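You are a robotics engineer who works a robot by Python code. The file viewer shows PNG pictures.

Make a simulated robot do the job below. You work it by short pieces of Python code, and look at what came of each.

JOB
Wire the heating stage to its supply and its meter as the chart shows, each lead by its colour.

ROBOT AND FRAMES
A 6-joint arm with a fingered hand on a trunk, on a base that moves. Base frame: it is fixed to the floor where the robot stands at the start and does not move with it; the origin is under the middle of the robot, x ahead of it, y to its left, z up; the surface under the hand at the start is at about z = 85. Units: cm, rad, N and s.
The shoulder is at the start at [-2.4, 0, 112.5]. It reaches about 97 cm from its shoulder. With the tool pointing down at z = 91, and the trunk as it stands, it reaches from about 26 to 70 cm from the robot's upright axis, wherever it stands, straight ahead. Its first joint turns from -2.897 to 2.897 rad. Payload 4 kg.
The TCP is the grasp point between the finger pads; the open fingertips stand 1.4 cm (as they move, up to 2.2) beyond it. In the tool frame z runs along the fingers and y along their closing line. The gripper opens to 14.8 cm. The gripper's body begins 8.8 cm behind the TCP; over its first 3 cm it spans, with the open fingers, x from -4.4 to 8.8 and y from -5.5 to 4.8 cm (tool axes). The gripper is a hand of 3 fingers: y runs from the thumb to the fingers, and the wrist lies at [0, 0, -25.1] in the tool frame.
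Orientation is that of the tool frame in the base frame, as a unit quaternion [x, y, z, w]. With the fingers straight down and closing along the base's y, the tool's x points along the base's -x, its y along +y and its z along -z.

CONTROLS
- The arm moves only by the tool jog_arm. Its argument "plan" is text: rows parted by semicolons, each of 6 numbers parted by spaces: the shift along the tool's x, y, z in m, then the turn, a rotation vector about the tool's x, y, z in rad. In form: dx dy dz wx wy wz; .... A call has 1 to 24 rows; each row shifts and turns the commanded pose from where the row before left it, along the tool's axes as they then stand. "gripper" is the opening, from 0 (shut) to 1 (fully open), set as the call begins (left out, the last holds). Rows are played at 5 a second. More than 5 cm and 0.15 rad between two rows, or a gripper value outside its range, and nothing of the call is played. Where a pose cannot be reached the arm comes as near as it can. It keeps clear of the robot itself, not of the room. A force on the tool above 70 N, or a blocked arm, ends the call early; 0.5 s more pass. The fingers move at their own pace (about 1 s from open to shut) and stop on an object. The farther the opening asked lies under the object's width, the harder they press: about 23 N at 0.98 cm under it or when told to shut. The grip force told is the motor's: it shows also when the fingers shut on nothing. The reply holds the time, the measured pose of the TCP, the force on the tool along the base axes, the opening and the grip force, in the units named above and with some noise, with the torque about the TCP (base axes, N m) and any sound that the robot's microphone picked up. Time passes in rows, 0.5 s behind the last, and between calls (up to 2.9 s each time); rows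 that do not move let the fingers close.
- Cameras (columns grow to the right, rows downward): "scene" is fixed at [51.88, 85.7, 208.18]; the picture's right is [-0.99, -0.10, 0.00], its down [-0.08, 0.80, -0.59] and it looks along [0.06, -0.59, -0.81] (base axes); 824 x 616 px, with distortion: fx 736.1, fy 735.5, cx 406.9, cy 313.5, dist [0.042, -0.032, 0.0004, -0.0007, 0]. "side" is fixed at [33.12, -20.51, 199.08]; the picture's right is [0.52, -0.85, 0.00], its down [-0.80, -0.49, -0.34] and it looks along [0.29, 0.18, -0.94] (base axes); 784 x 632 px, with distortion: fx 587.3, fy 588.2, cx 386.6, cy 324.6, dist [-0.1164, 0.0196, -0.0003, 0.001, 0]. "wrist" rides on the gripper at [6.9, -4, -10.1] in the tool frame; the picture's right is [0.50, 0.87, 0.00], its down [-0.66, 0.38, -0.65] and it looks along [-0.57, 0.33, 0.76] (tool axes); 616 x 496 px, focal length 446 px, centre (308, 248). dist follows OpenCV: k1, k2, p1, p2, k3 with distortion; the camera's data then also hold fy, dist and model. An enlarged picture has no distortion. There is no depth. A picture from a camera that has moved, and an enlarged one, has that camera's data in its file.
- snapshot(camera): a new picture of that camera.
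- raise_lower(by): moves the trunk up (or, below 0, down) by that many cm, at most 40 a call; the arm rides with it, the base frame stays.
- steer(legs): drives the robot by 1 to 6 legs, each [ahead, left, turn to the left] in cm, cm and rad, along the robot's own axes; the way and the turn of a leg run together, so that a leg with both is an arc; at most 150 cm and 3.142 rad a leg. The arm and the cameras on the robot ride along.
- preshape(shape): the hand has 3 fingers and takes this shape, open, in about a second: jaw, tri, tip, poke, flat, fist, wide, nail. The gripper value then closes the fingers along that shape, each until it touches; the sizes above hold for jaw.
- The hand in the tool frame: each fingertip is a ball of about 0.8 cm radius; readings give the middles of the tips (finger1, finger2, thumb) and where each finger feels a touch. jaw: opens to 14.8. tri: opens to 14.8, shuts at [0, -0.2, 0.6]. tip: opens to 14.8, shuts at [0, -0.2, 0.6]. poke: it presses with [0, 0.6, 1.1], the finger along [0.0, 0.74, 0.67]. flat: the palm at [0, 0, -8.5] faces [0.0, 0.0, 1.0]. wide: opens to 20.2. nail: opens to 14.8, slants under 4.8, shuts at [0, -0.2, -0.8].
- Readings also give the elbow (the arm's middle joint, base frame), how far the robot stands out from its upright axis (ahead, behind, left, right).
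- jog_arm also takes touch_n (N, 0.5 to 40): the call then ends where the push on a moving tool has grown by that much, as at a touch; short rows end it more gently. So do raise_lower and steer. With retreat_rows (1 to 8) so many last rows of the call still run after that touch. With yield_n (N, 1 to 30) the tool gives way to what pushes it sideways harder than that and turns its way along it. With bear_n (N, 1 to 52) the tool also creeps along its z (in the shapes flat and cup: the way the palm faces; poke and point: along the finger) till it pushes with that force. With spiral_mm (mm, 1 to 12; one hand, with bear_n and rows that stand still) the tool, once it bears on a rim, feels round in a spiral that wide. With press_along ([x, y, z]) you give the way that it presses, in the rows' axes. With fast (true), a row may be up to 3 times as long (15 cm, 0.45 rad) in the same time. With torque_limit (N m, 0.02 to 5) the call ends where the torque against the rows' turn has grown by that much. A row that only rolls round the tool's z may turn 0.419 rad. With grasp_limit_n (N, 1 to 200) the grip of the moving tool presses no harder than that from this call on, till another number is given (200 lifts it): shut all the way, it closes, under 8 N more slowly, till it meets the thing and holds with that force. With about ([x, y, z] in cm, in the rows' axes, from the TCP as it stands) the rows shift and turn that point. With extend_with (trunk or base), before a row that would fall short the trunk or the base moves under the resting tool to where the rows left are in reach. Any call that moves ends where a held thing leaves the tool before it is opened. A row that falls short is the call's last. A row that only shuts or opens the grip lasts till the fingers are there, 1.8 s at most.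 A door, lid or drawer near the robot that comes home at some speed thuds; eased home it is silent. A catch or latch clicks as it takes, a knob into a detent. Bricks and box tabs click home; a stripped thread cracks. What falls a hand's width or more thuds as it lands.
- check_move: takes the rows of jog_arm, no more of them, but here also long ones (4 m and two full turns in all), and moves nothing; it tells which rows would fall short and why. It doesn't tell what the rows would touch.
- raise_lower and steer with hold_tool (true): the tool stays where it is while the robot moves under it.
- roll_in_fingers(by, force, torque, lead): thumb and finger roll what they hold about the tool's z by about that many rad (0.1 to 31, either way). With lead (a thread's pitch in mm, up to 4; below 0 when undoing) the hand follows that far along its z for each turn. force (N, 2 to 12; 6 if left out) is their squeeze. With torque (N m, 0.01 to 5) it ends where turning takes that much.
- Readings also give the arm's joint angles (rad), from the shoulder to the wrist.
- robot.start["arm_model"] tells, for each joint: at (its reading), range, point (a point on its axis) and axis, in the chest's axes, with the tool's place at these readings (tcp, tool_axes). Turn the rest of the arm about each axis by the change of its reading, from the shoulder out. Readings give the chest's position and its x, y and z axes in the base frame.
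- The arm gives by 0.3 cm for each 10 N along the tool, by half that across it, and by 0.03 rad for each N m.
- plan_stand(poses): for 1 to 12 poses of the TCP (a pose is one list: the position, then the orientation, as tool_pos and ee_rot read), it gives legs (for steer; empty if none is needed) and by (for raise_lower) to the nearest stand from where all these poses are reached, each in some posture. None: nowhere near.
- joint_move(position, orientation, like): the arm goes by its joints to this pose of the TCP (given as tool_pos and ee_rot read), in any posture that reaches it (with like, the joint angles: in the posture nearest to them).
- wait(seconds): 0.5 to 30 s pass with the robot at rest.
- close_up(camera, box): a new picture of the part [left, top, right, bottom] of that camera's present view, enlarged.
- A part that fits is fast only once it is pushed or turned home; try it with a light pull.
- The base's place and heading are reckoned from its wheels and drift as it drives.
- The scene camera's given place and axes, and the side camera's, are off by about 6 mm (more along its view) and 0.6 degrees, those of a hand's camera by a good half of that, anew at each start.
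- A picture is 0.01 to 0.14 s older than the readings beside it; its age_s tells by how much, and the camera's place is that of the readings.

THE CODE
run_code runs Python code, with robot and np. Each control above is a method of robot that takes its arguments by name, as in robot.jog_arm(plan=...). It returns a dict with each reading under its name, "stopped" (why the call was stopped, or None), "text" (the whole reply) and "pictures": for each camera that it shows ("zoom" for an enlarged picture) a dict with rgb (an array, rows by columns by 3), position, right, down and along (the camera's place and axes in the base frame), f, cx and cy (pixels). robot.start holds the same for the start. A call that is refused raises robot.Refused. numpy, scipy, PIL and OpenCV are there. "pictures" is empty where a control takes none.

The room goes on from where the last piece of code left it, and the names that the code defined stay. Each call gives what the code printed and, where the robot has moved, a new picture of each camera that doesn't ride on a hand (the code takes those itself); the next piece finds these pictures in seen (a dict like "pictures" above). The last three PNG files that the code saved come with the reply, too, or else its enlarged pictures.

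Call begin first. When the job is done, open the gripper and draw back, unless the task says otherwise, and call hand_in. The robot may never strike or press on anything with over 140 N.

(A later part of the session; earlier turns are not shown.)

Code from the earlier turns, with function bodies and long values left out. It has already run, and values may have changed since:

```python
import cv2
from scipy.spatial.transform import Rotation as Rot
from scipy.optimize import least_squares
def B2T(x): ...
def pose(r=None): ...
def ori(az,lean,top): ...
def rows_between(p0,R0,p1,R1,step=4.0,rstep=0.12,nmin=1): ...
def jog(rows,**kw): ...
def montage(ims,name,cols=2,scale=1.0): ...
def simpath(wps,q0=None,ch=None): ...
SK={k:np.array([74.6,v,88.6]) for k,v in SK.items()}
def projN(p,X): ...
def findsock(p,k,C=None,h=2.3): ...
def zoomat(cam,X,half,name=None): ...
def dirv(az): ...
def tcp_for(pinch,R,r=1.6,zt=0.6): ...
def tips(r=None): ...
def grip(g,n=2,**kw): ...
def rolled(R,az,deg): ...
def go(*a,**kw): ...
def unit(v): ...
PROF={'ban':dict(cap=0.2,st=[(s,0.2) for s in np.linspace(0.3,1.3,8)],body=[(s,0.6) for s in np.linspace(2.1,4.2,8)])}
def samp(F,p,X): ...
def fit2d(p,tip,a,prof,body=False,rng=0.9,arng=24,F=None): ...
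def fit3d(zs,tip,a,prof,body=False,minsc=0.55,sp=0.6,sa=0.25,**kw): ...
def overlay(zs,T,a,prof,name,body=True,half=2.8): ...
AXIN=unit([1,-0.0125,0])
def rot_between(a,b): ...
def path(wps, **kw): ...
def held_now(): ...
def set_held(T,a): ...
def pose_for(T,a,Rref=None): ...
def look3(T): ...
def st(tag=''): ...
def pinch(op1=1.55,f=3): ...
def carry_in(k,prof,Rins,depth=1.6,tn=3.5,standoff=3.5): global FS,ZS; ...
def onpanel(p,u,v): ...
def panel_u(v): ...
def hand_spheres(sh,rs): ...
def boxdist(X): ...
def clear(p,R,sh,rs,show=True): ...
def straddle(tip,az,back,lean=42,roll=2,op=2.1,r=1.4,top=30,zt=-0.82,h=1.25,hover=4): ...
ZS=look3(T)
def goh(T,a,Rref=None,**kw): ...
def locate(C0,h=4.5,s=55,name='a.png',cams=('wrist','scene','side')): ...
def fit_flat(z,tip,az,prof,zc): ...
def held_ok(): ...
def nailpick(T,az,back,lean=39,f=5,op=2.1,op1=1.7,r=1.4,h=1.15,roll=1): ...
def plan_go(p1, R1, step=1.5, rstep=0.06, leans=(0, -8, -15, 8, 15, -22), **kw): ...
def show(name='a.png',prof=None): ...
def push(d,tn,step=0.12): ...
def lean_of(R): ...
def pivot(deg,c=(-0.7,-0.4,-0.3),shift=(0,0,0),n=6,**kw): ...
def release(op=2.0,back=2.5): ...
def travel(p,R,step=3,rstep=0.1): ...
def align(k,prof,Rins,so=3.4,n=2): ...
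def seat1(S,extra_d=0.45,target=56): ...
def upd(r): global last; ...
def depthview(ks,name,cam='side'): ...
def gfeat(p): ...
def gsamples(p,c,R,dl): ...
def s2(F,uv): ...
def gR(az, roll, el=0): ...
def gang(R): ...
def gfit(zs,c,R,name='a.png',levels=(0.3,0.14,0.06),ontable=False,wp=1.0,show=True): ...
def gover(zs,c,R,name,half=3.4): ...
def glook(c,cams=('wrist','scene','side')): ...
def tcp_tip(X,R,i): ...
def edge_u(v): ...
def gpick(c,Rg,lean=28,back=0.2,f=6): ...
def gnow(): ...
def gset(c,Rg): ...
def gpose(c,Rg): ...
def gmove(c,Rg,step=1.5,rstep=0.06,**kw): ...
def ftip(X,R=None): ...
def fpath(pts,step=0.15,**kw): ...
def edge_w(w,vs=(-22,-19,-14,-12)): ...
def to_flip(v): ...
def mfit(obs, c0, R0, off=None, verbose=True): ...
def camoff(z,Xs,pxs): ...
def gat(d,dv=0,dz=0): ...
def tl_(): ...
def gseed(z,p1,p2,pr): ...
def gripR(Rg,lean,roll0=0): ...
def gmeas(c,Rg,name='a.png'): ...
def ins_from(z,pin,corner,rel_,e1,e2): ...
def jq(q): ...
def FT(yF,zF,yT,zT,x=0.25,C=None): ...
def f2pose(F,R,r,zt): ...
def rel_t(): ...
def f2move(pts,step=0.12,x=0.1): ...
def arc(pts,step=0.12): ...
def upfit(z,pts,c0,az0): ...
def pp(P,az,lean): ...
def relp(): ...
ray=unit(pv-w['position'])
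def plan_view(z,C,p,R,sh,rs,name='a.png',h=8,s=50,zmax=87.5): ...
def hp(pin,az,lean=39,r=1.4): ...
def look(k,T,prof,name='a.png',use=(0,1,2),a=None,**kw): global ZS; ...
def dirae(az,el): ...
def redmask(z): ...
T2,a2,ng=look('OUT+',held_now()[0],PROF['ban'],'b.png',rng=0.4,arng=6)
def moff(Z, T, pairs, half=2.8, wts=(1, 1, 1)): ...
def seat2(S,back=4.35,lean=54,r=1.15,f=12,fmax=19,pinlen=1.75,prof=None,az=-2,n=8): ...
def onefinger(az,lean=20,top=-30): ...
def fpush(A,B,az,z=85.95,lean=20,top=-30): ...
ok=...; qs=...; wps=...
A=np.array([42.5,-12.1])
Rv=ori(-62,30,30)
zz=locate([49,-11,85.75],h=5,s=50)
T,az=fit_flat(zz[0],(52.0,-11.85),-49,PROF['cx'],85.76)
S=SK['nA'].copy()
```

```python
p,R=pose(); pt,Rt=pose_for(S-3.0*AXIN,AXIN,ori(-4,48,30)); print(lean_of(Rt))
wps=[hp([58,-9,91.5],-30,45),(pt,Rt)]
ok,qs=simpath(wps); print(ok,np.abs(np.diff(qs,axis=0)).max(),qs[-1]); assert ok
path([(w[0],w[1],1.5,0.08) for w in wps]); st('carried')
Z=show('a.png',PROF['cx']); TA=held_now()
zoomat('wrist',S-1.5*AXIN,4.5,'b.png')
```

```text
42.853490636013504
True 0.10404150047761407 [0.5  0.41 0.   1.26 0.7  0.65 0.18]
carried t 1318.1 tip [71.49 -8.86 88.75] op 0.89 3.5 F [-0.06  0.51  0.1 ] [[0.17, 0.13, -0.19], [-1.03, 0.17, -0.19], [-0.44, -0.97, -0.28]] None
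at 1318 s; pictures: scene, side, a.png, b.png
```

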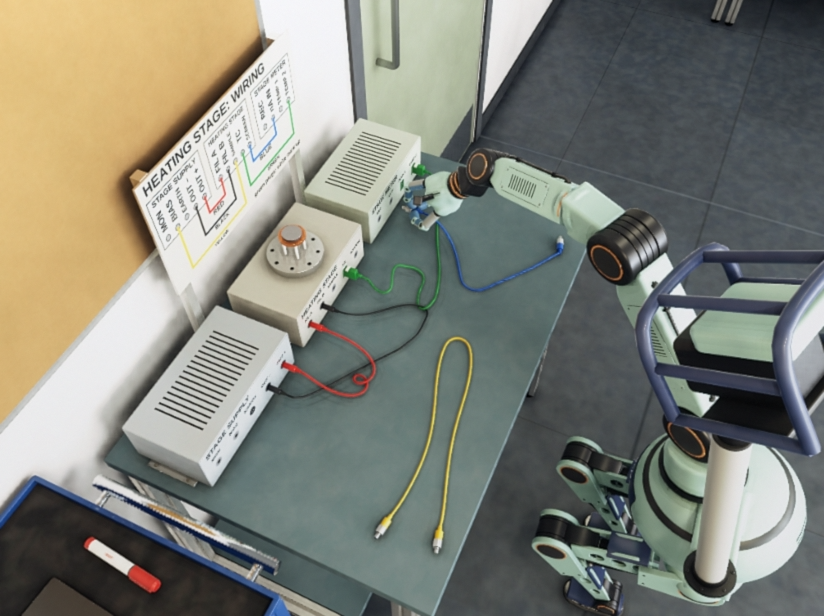

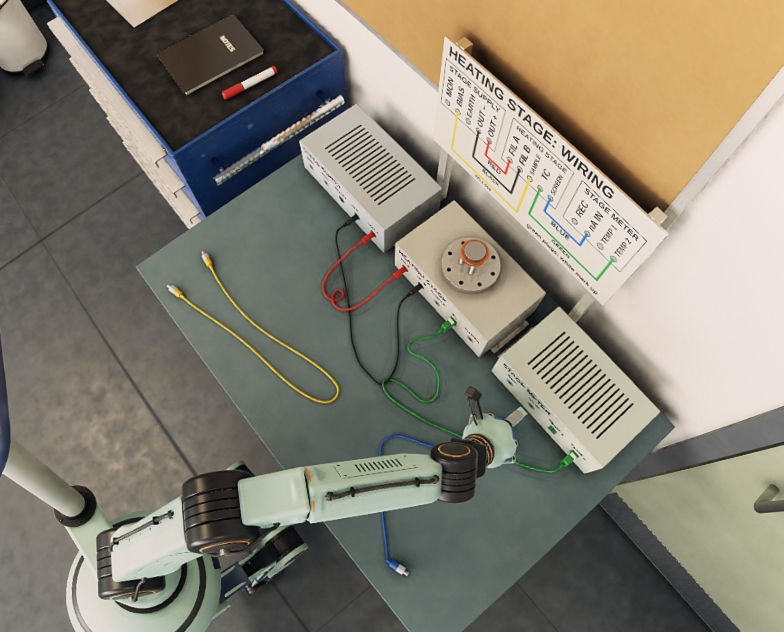

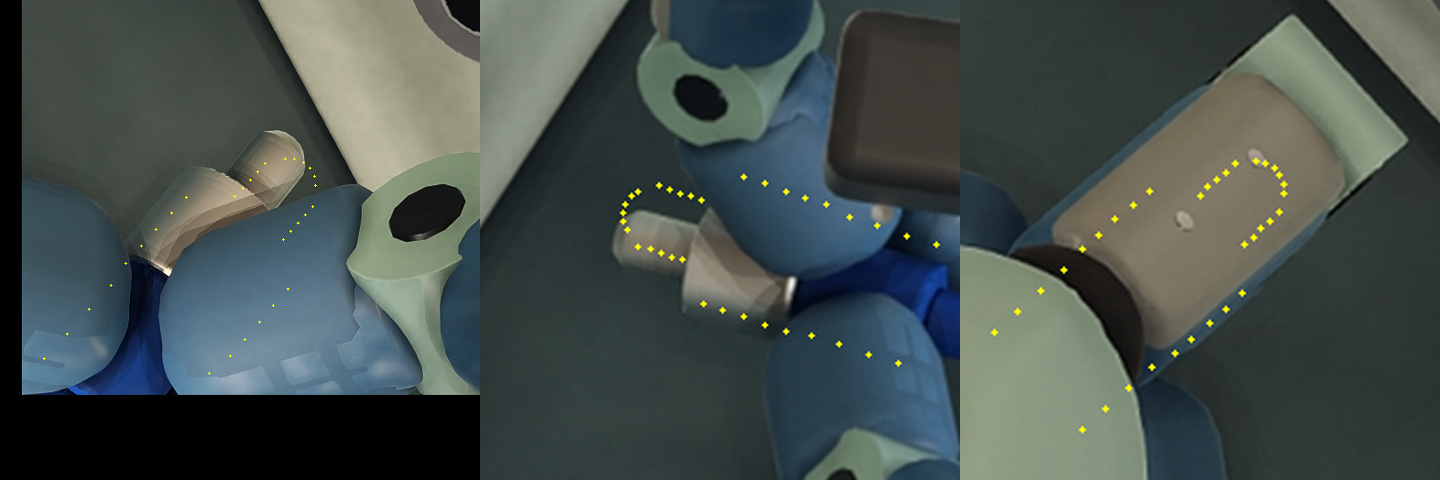

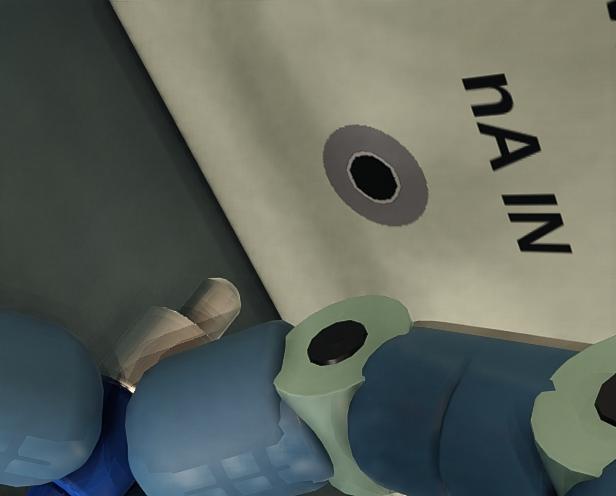

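```python
def show(name='a.png',prof=None,k=None):
    global ZS,TA
    T,a=held_now(); Z=look3(T); TA=(T,a)
    if k:
        w=zoomat('wrist',SK[k],3.5)
        for z,zz_ in zip(Z,[w]+Z[1:]):
            f=findsock(zz_,k,h=1.8)
            if f and f[1]>0.7:
                v=unit(SK[k]-z['position']); d=SK[k]-f[2]; d-=v*(d@v); z['position']=z['position']+d; print(z.get('cam'),'shift',d.round(2),round(f[1],2))
    ZS=Z; overlay(Z,T,a,prof or PROF['ban'],name); return Z
def unmont(i,px,half=2.8):
    z=ZS[i]; T,a=TA; c=projN(z,T-1.2*a); sc=z['f']/np.linalg.norm(T-z['position']); k=240/(half*sc)
    return (np.array([px[0]-480*i,px[1]],float)-240)/k+c
def cfit(obs,prof,name='b.png',T0=None,a0=None,wa=0.5):
    # obs: (view, montage px, kind): kind ('sil',r) silhouette; ('pt',back) point on axis; ('rim',back,r) point on a rim circle
    T0=TA[0] if T0 is None else T0; a0=TA[1] if a0 is None else a0
    rs=[ray(ZS[i],*unmont(i,px)) for i,px,k in obs]
    e1=unit(np.cross([0,0,1],a0)); e2=np.cross(a0,e1)
    def un(x): return T0+x[:3],unit(a0+x[3]*e1+x[4]*e2)
    def res(x):
        T,a=un(x); r=[]
        for (o,d),(i,px,k) in zip(rs,obs):
            if k[0]=='sil': n=unit(np.cross(d,a)); r.append(abs((T-o)@n)-k[1])
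            elif k[0]=='pt': r+=list(np.cross(T-k[1]*a-o,d))
            else:
                C=T-k[1]*a; b1=unit(np.cross(a,[0,0,1])); b2=np.cross(a,b1); th=np.linspace(0,2*np.pi,360)
                X=C+k[2]*(np.cos(th)[:,None]*b1+np.sin(th)[:,None]*b2); r.append(np.linalg.norm(np.cross(X-o,d),axis=1).min())
        return np.array(r+list(0.02*x[:3])+list(wa*0.1*x[3:]))
    s=least_squares(res,np.zeros(5)); T,a=un(s.x)
    print('cfit tip',T.round(2),'az %.1f el %.1f'%(np.degrees(np.arctan2(a[1],a[0])),np.degrees(np.arcsin(a[2]))),'res',s.fun[:-5].round(2))
    overlay(ZS,T,a,prof,name); return T,a
T,a=held_now(); set_held(T+[0.05,0.35,-0.15],dirae(5,-4))
goh(S-2.2*AXIN,AXIN,rolled(ori(0,45,30),0,-22),step=1,rstep=0.08,still=1,quiet=True); st(); clear(*pose(),'nail',1.4)
Z=show('a.png',PROF['cx'],'nA')
```

```text
t 1319.6 tip [72.1  -8.83 88.94] op 0.88 4.2 F [ 0.51  0.06 -1.  ] [[0.1, 0.15, -0.35], [-1.14, 0.25, -0.18], [-0.47, -0.94, -0.25]] None
clear box 2.59 f10 table 1.84 th0
wrist shift [-0.   -0.02  0.03] 0.91
scene shift [-0.04 -0.   -0.02] 0.91
side shift [-0.04 -0.   -0.01] 0.91
at 1320 s; pictures: scene, side, a.png
```

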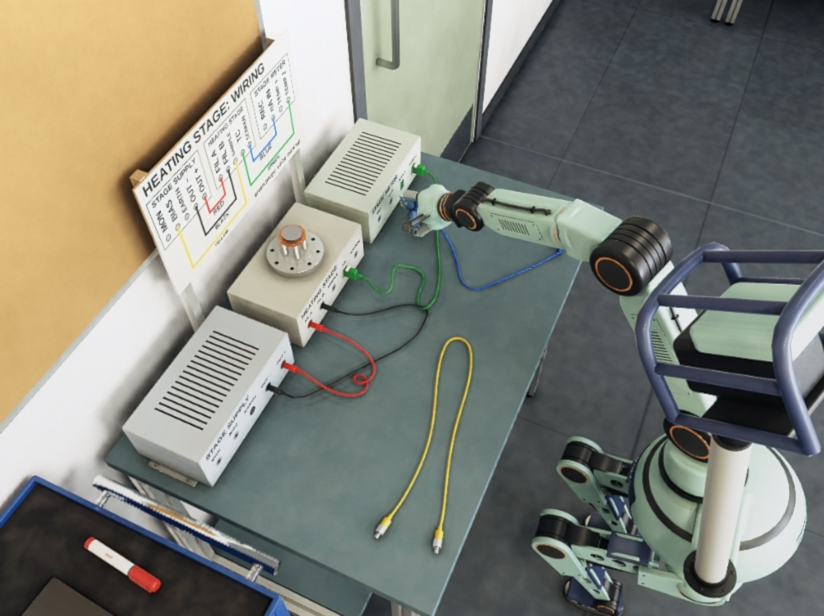

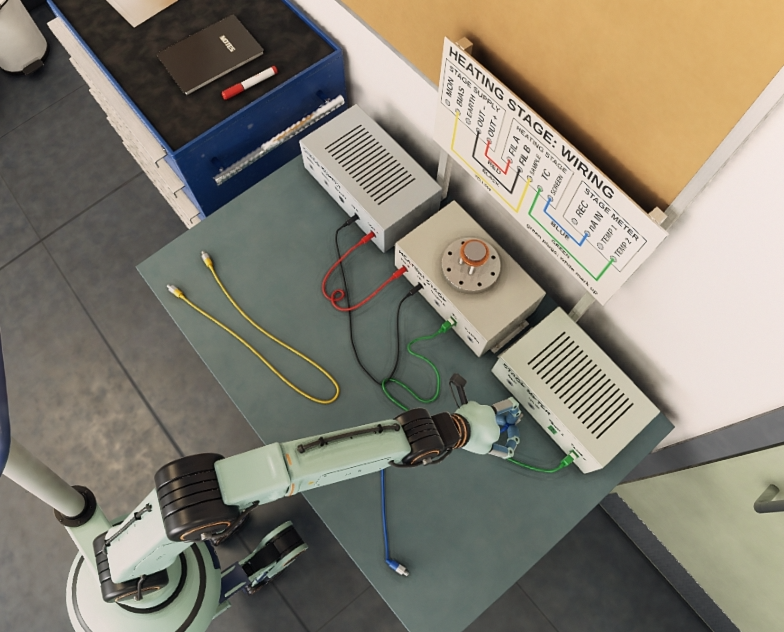

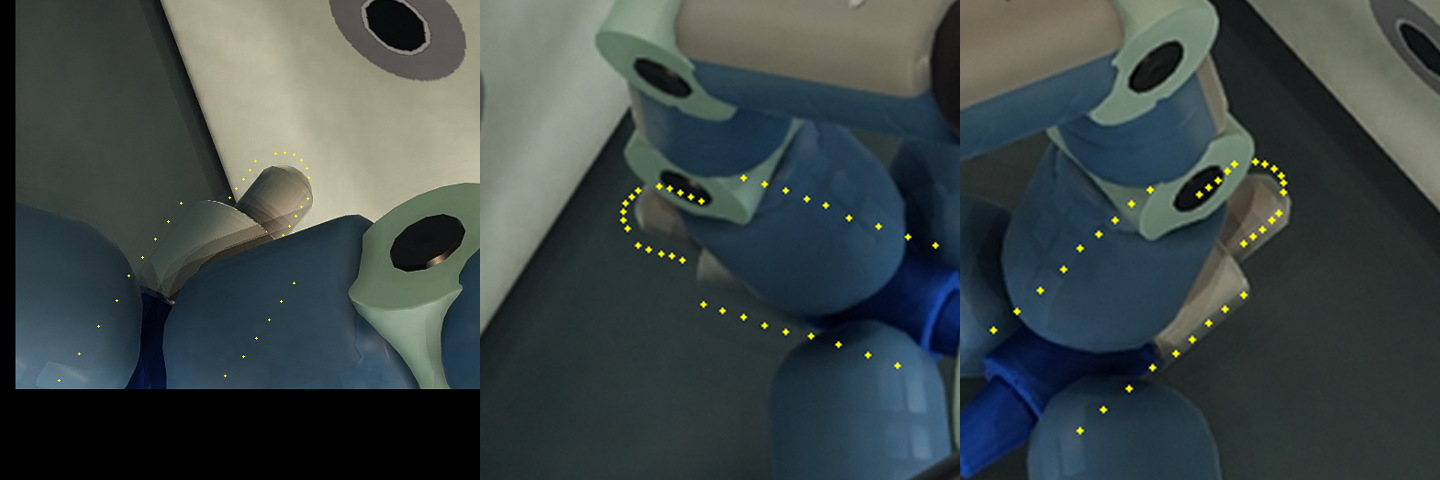

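```python
def big(name='b.png',half=2.8,s=1.5):
    T,a=TA; ims=[]
    for p in ZS:
        c=projN(p,T-1.2*a); sc=p['f']/np.linalg.norm(T-p['position']); k=240/(half*sc)
        im=cv2.warpAffine(p['rgb'].astype(np.uint8),np.array([[k,0,240-k*c[0]],[0,k,240-k*c[1]]]),(480,480),flags=cv2.INTER_CUBIC)
        im=(255*(im/255.)**0.7).astype(np.uint8); ims.append(im)
    montage(ims,name,3)
big('a.png')
obs=[(0,(245,193),('sil',0.36)),(0,(303,215),('sil',0.36)),(0,(176,211),('sil',0.76)),(0,(146,254),('sil',0.76)),(0,(215,201),('rim',1.05,0.76)),
(1,(636,203),('pt',0)),(1,(655,236),('sil',0.36)),(1,(688,246),('sil',0.36)),(1,(706,287),('sil',0.76)),(1,(762,303),('sil',0.76)),(1,(915,258),('sil',0.71)),
(2,(1283,187),('pt',0)),(2,(1270,241),('sil',0.36)),(2,(1245,302),('sil',0.76)),(2,(1168,369),('sil',0.76)),(2,(985,362),('rim',3.85,0.71))]
T2,a2=cfit(obs,PROF['cx'],'b.png'); print(T2-S)
```

```text
Traceback (most recent call last):
  File "code266", line 12, in <module>
    T2,a2=cfit(obs,PROF['cx'],'b.png'); print(T2-S)
          ~~~~^^^^^^^^^^^^^^^^^^^^^^^^
  File "code265", line 17, in cfit
    rs=[ray(ZS[i],*unmont(i,px)) for i,px,k in obs]
        ~~~^^^^^^^^^^^^^^^^^^^^^
TypeError: 'numpy.ndarray' object is not callable
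at 1320 s; pictures: a.png
```

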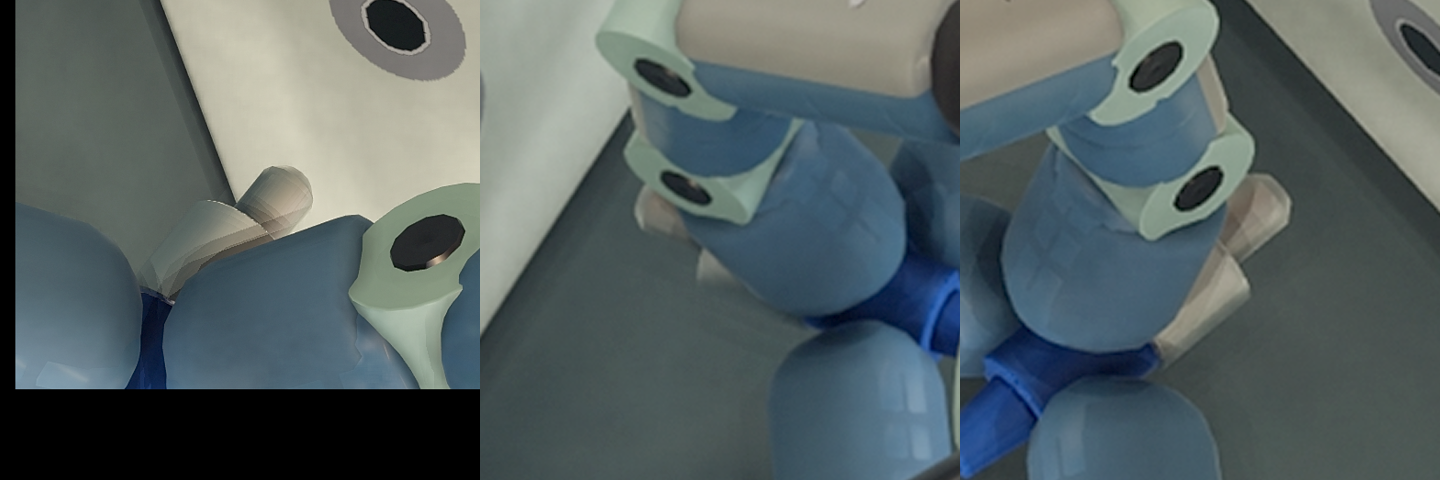

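```python
def ray(p,u,v):
    o=np.array(p['position'],float); x=np.array([(u-p['cx'])/p['f'],(v-p['cy'])/p['f']])
    for i in range(6):
        d=np.array(p['along'])+x[0]*np.array(p['right'])+x[1]*np.array(p['down'])
        q=projN(p,(o+50*d)[None])[0]; x+=(np.array([u,v])-q)/p['f']
    return o,unit(np.array(p['along'])+x[0]*np.array(p['right'])+x[1]*np.array(p['down']))
T2,a2=cfit(obs,PROF['cx'],'b.png'); print(T2-S)
```

```text
cfit tip [72.   -8.99 89.02] az -2.9 el 4.4 res [ 0.01 -0.07  0.06  0.    0.08  0.08  0.    0.03 -0.01 -0.06 -0.1  -0.19 -0.13  0.01 -0.01  0.   -0.   -0.06 -0.02  0.05]
[-2.36 -0.06  0.06]
at 1320 s; pictures: b.png
```

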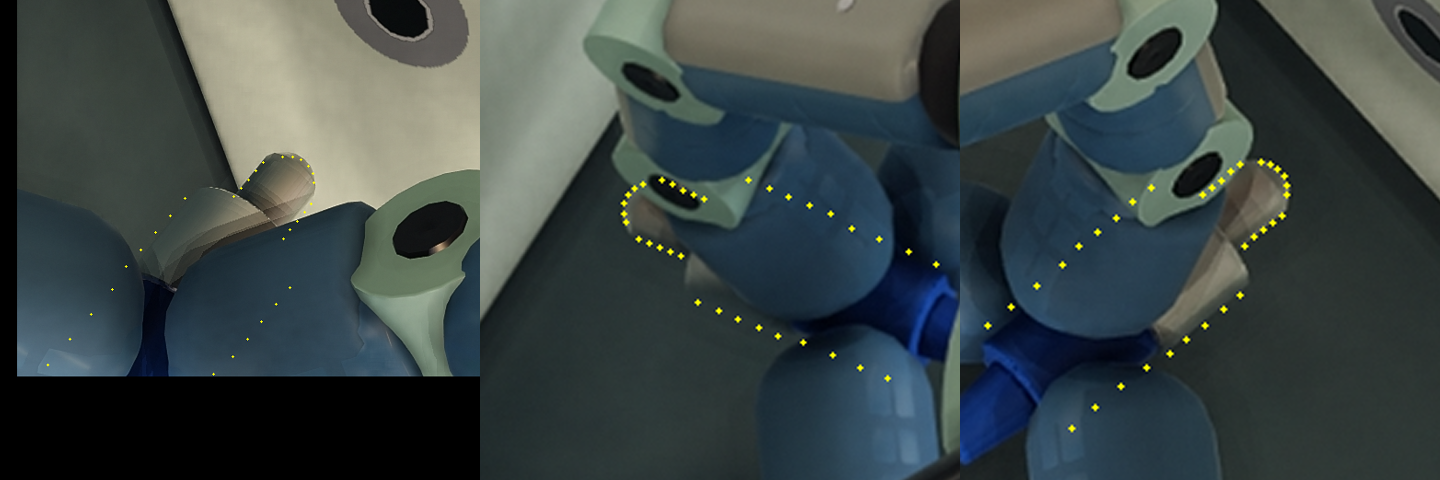

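```python
set_held(T2,dirae(-2.2,2.5))
pt,Rt=pose_for(S-0.45*AXIN,AXIN); print(lean_of(Rt)); clear(pt,Rt,'nail',[0.8,1.5,1.4])
pt2,Rt2=pose_for(S+0.55*AXIN,AXIN); clear(pt2,Rt2,'nail',[0.8,1.5,1.4])
goh(S-0.45*AXIN,AXIN,step=0.5,rstep=0.05,still=1,quiet=True); st()
Z=show('a.png',PROF['cx'],'nA'); big('b.png')
```

```text
50.12135297619527
clear box 0.99 f10 table 1.97 th0
clear box -0.01 f10 table 1.97 th0
 t 1320.8 tip [73.75 -9.08 88.96] op 0.92 3.5 F [0.63 0.   0.2 ] [[0.15, 0.04, -0.29], [-1.03, 0.2, -0.19], [-0.44, -0.92, -0.17]] None
wrist shift [-0.   -0.02  0.03] 0.83
scene shift [-0.05 -0.   -0.02] 0.79
side shift [-0.04  0.02 -0.01] 0.78
at 1321 s; pictures: scene, side, a.png, b.png
```

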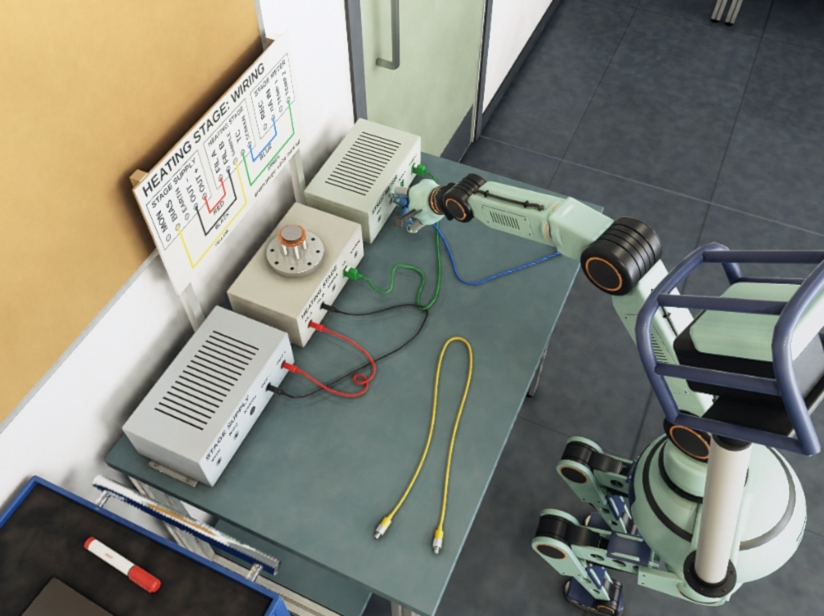

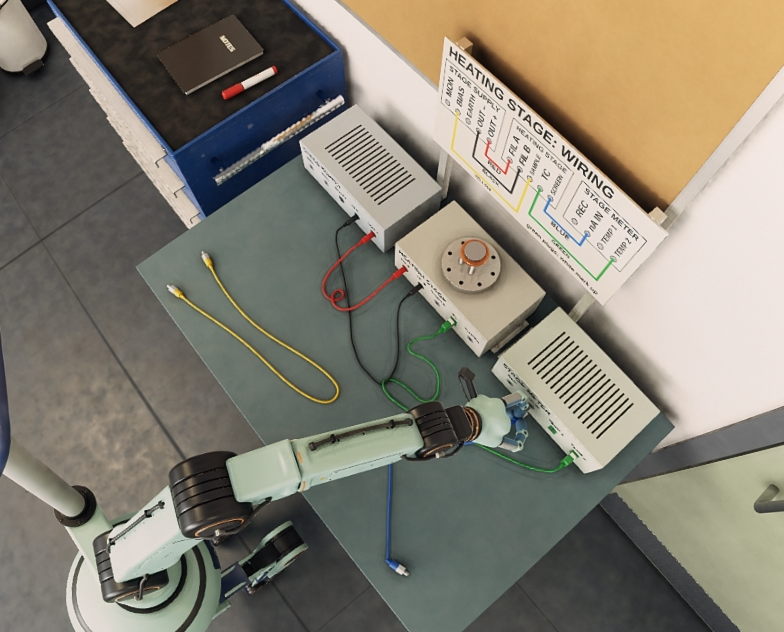

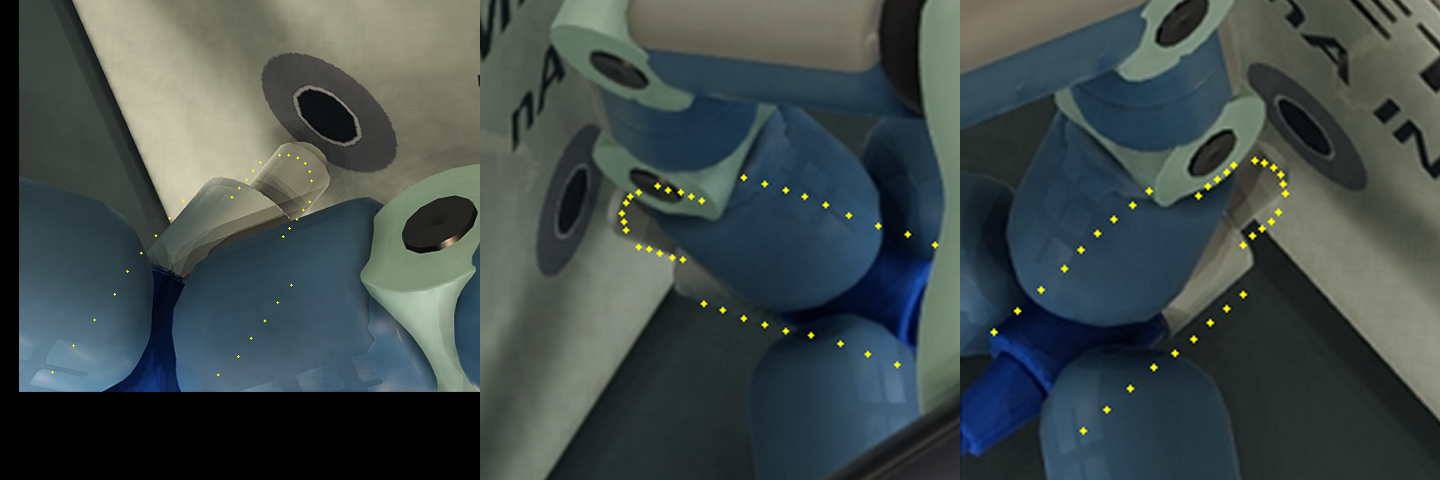

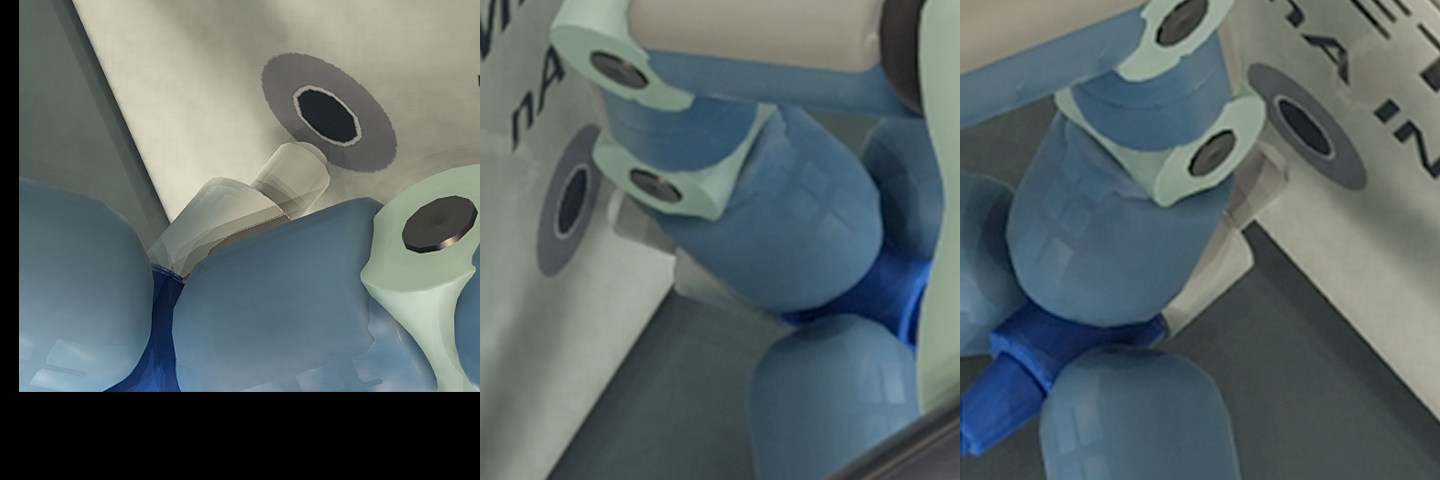

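```python
e=moff(Z,held_now()[0],[((311,154),(328,116)),((609,203),(573,200)),((1283,156),(1301,127))])
set_held(S+e,AXIN); lat=e-AXIN*(e@AXIN)
assert np.linalg.norm(lat)<0.35
p,R=pose(); r=path([(p-lat+0.1*AXIN,R,0.1,1),(p-lat+1.2*AXIN,R,0.1,1)],touch_n=3); st('push'); print(held_now()[0]-S, tips()-S)
Z=show('a.png',PROF['cx']); big('b.png')
```

```text
offset [-0.43 -0.11  0.04] res px [ 1. -3.  2. -1. -1.  2.]
push t 1324.2 tip [75.   -8.92 89.03] op 0.91 4.3 F [1.26 0.63 0.5 ] [[-0.15, 0.07, -0.34], [-1.02, 0.1, -0.09], [-0.48, -0.96, -0.2]] stopped in row 14: the force on the tool changed by as much as was asked; the commanded pose now lies on the row's line, as far along as the tool got
[0.65 0.02 0.07] [[-2.42  0.59  1.4 ]
 [-3.23 -0.91  0.9 ]
 [-3.1   1.38 -0.05]]
at 1324 s; pictures: scene, side, a.png, b.png
```

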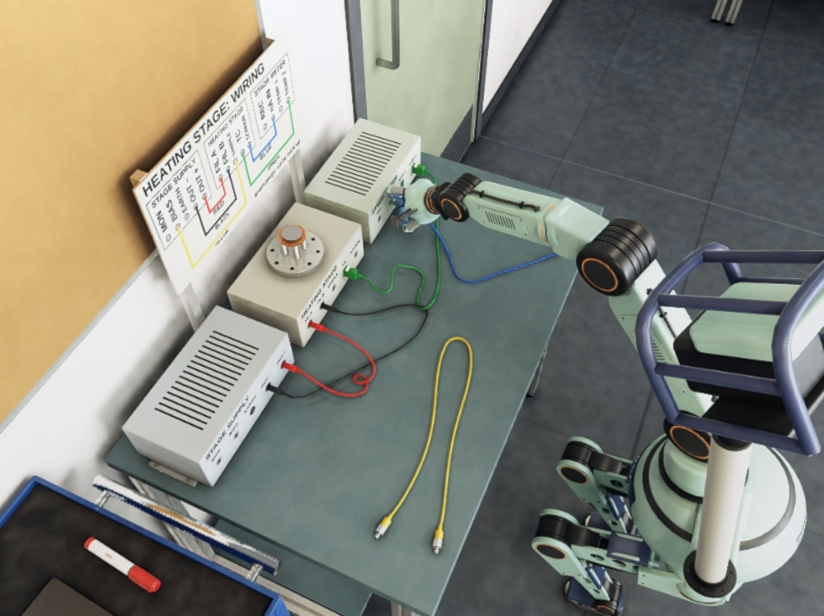

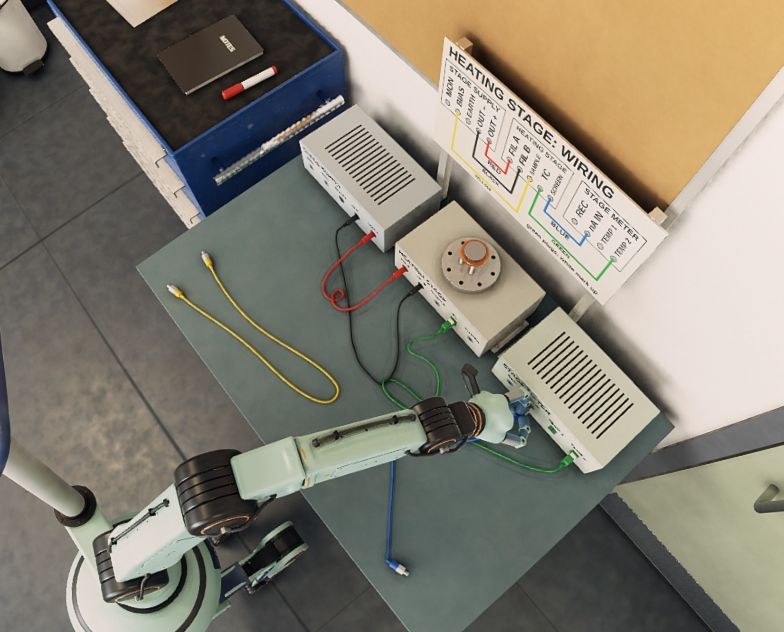

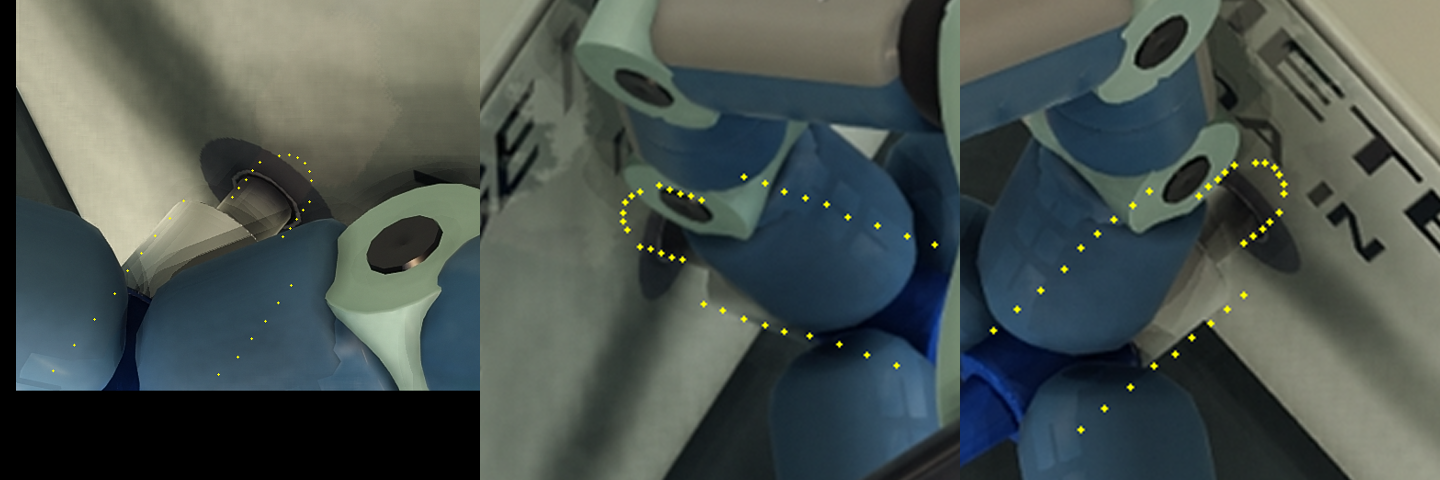

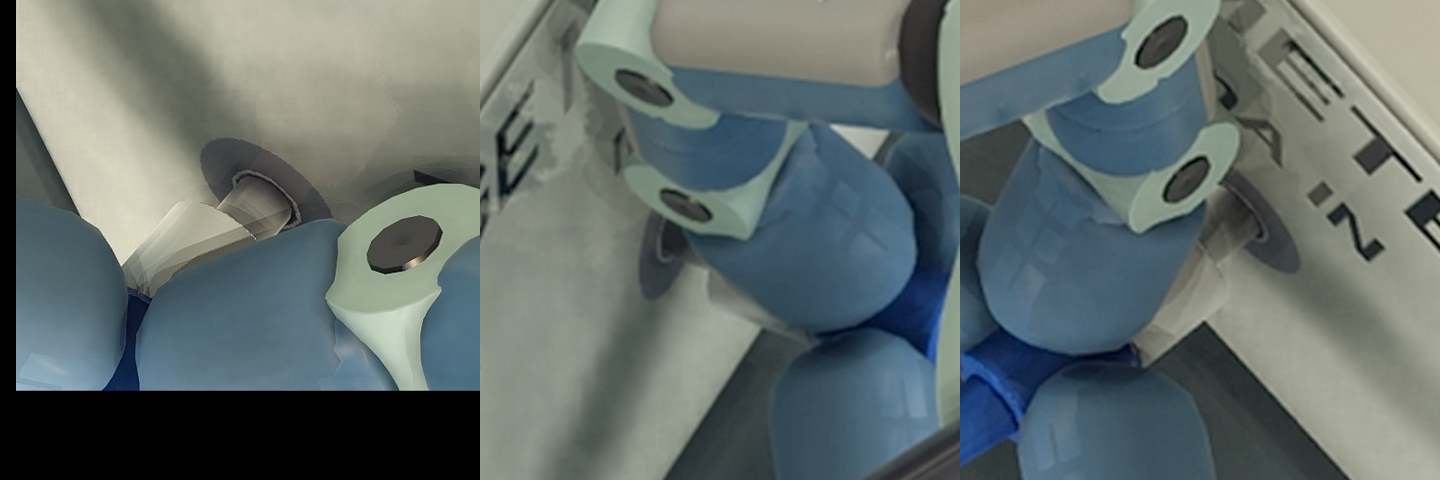

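```python
def swing(R2,C,shift=(0,0,0),n=10,**kw):
    p,R=pose(); c=R.T@(C-p); rv=Rot.from_matrix(R2@R.T).as_rotvec(); wps=[]
    for i in range(1,n+1):
        Ri=Rot.from_rotvec(rv*i/n).as_matrix()@R; wps.append((C+np.array(shift)*min(1,2*i/n)-Ri@c,Ri,5,1))
    ok,qs=simpath([(w[0],w[1]) for w in wps]); print('swing',ok,qs[-1],np.abs(np.diff(qs,axis=0)).max()); assert ok
    return path(wps,**kw)
p,R=pose(); Ru=rolled(R,0,22); print(lean_of(Ru),np.degrees(np.arctan2(Ru[1,2],Ru[0,2])))
swing(ori(-4,57,30),S-3.1*AXIN+[0,0.05,0.1],shift=0.15*AXIN,n=10); st('swung'); print(tips()-S)
p,R=pose(); r=jog(rows_between(p,R,p+0.4*AXIN,R,0.08)+[np.zeros(6)]*2,touch_n=8); st('deeper'); print(tips()-S)
set_held(S+0.4*AXIN,AXIN); Z=show('a.png',PROF['cx']); big('b.png')
```

```text
44.7995773420376 -3.8516052153517673
swing True [ 0.47  0.42  0.    1.38  1.26  0.41 -0.31] 0.14928751507368984
swung t 1326.6 tip [74.97 -9.02 89.77] op 0.91 3.1 F [-0.31 -1.58 -0.2 ] [None, [-1.0, 0.2, -0.31], [-0.61, -0.97, -0.3]] None
[[-2.52  0.01  1.63]
 [-3.18 -1.21  0.49]
 [-3.13  1.22  0.39]]
deeper t 1328.4 tip [75.38 -8.89 89.78] op 0.96 5.1 F [-3.48  0.2  -0.44] [None, [-1.0, 0.25, -0.4], [-0.45, -0.89, -0.43]] None
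[[-2.21  0.13  1.65]
 [-2.7  -1.05  0.46]
 [-2.72  1.36  0.4 ]]
at 1328 s; pictures: scene, side, a.png, b.png
```

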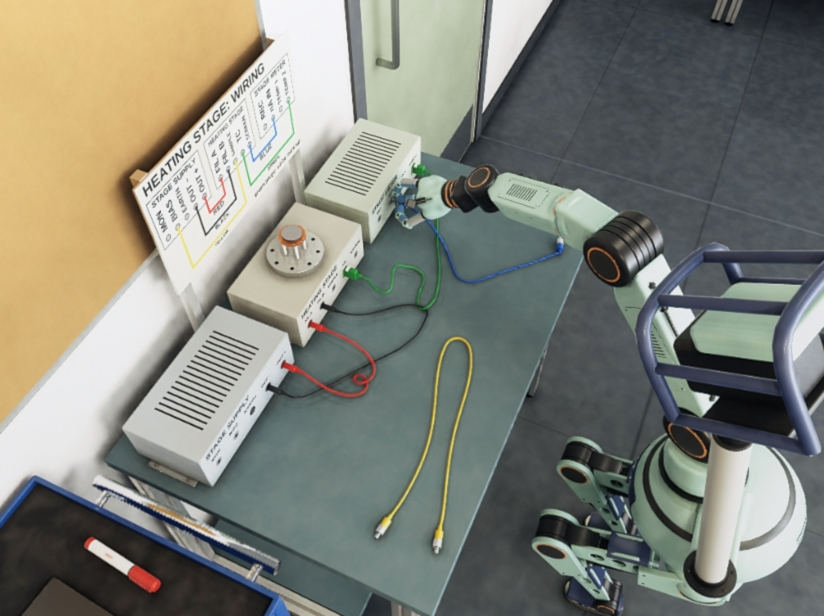

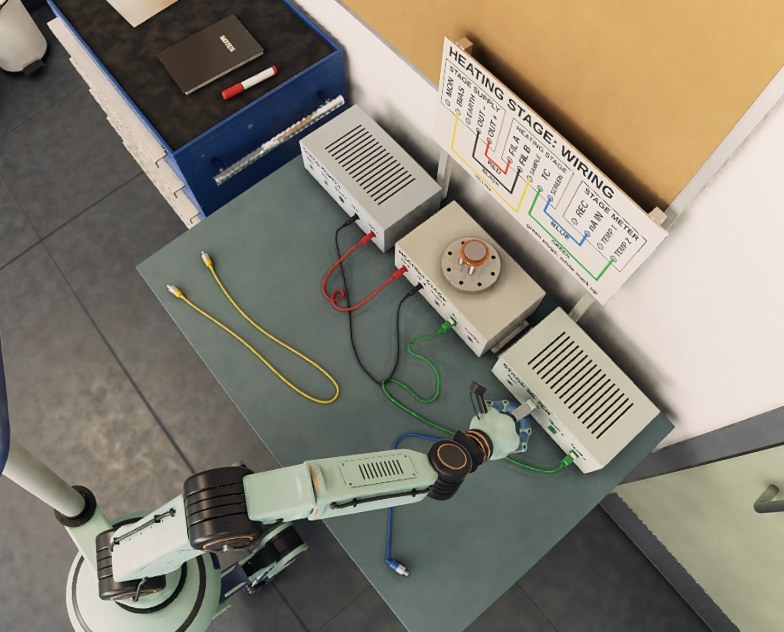

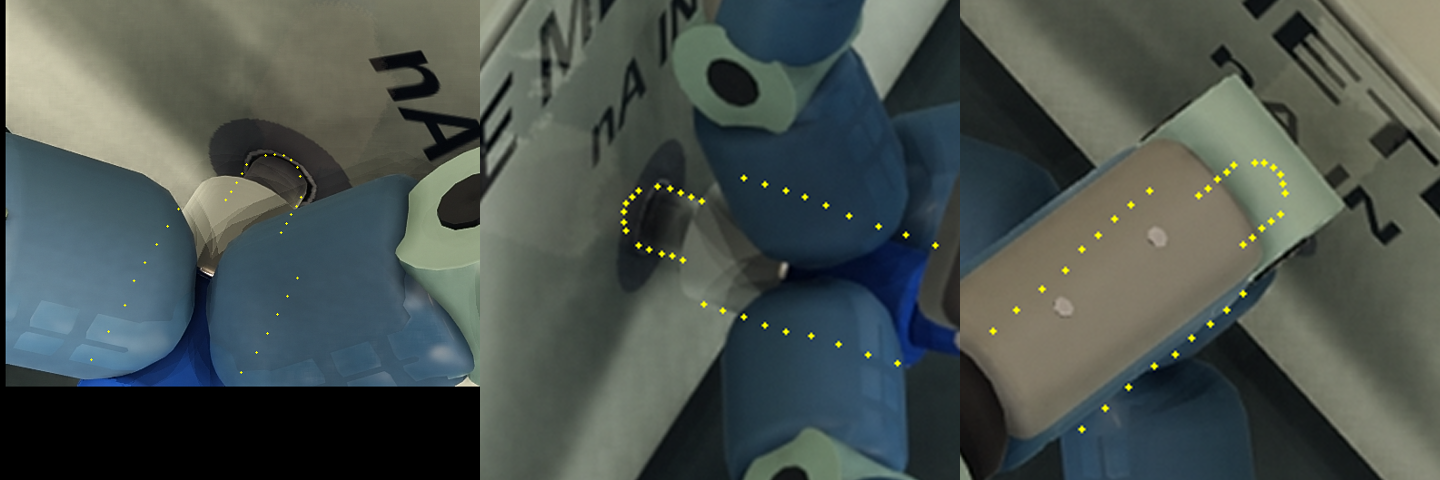

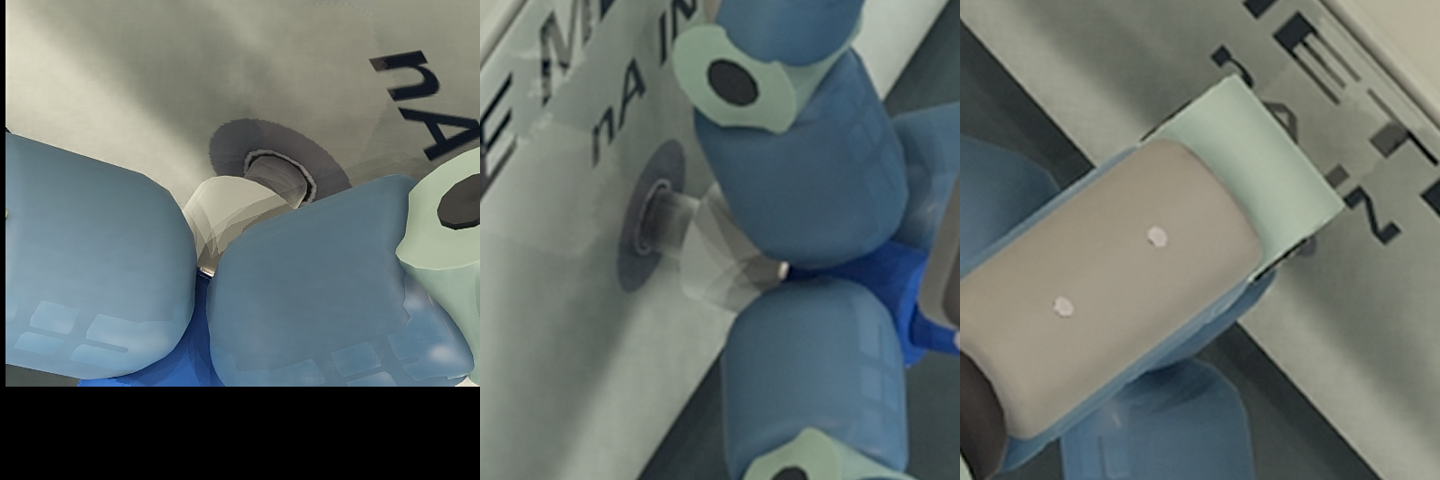

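```python
p,R=pose()
r=jog([np.zeros(6)]*2+rows_between(p,R,p-1.2*AXIN+[0,-0.1,-0.2],R,0.3)+[np.zeros(6)]*2,gripper=2.0/14.8); print(r['stopped'],r['opening'],r.get('touch'),B2T(r['mean force']))
set_held(S+0.4*AXIN,AXIN); Z=show('a.png',PROF['cx']); print(tips()-S)
```

```text
None 1.97 None [-0.19 -0.15 -0.17]
[[-2.57 -0.03  2.36]
 [-4.07 -1.45  0.15]
 [-3.86  1.63  0.05]]
at 1331 s; pictures: scene, side, a.png
```

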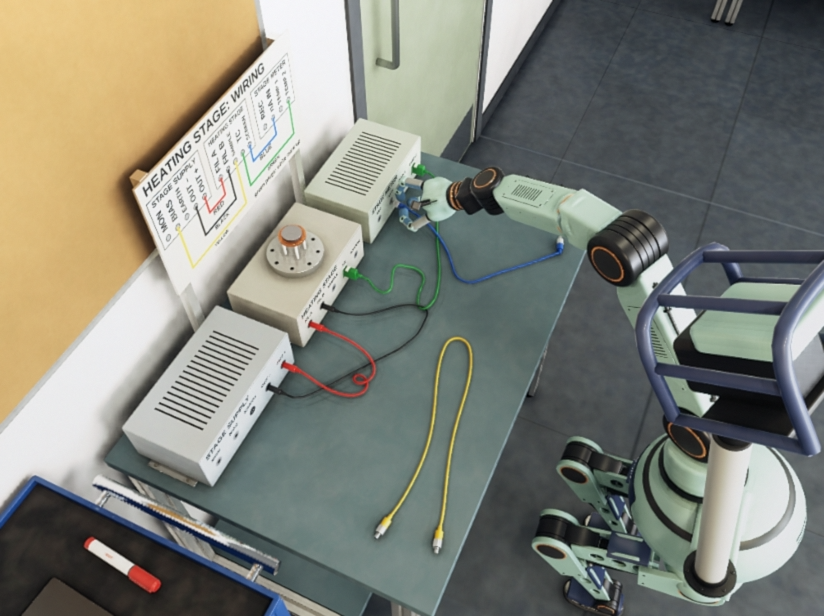

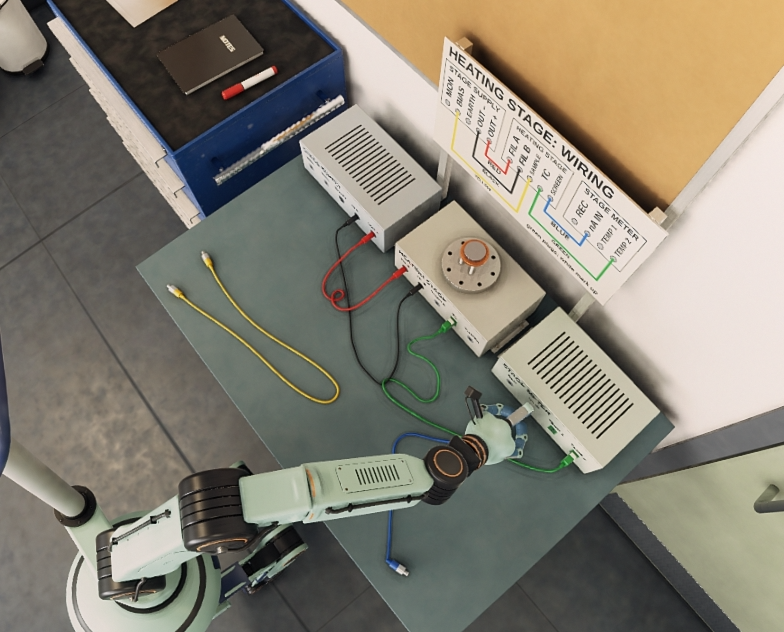

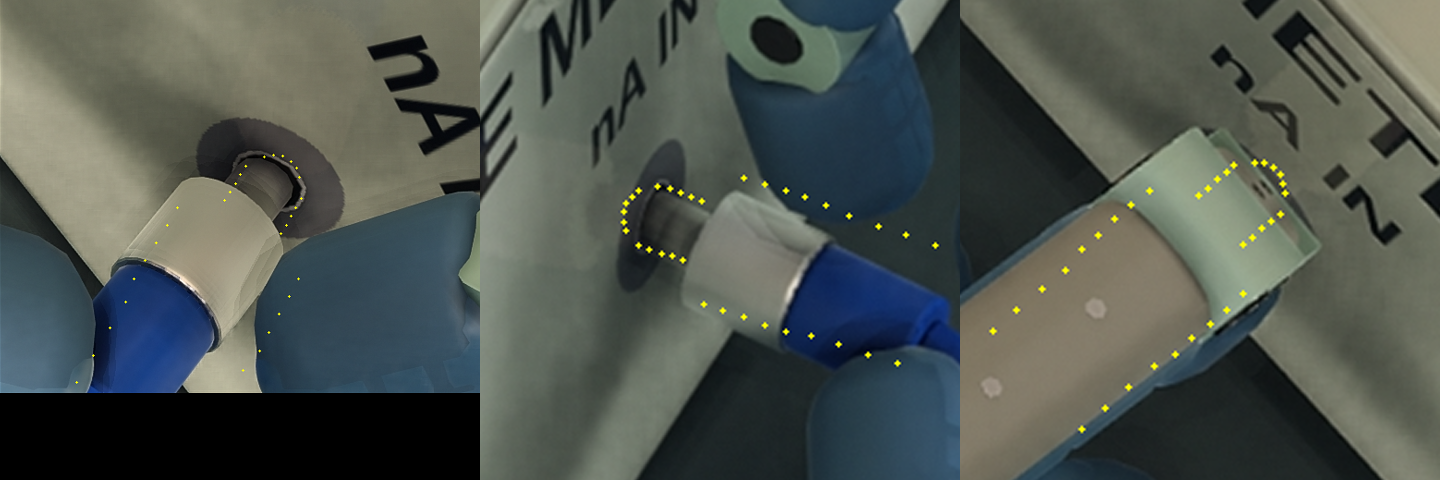

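```python
Z=show('a.png',PROF['cx'],'nA')
obs=[(0,(140,228),('sil',0.74)),(0,(255,290),('sil',0.74)),(0,(100,293),('sil',0.68)),(0,(195,372),('sil',0.68)),(0,(172,279),('rim',2.4,0.74)),
(1,(780,212),('sil',0.74)),(1,(730,328),('sil',0.74)),(1,(900,276),('sil',0.68)),(1,(815,360),('sil',0.68)),(1,(690,200),('sil',0.35)),(1,(665,255),('sil',0.35)),(1,(797,285),('rim',2.4,0.74)),(1,(693,245),('rim',1.05,0.74))]
# add: the axis passes through the hole
T2,a2=cfit(obs,PROF['cx'],'b.png',T0=S+0.35*AXIN,a0=dirae(-1,10),wa=0.2); print(T2-S, T2-4.4*a2-S)
```

```text
cfit tip [74.75 -8.55 89.5 ] az 3.8 el 17.7 res [ 0.01 -0.13 -0.02 -0.05  0.02 -0.02 -0.02  0.01 -0.07  0.03 -0.05  0.03  0.  ]
[0.39 0.39 0.54] [-3.79  0.11 -0.79]
at 1331 s; pictures: a.png, b.png
```

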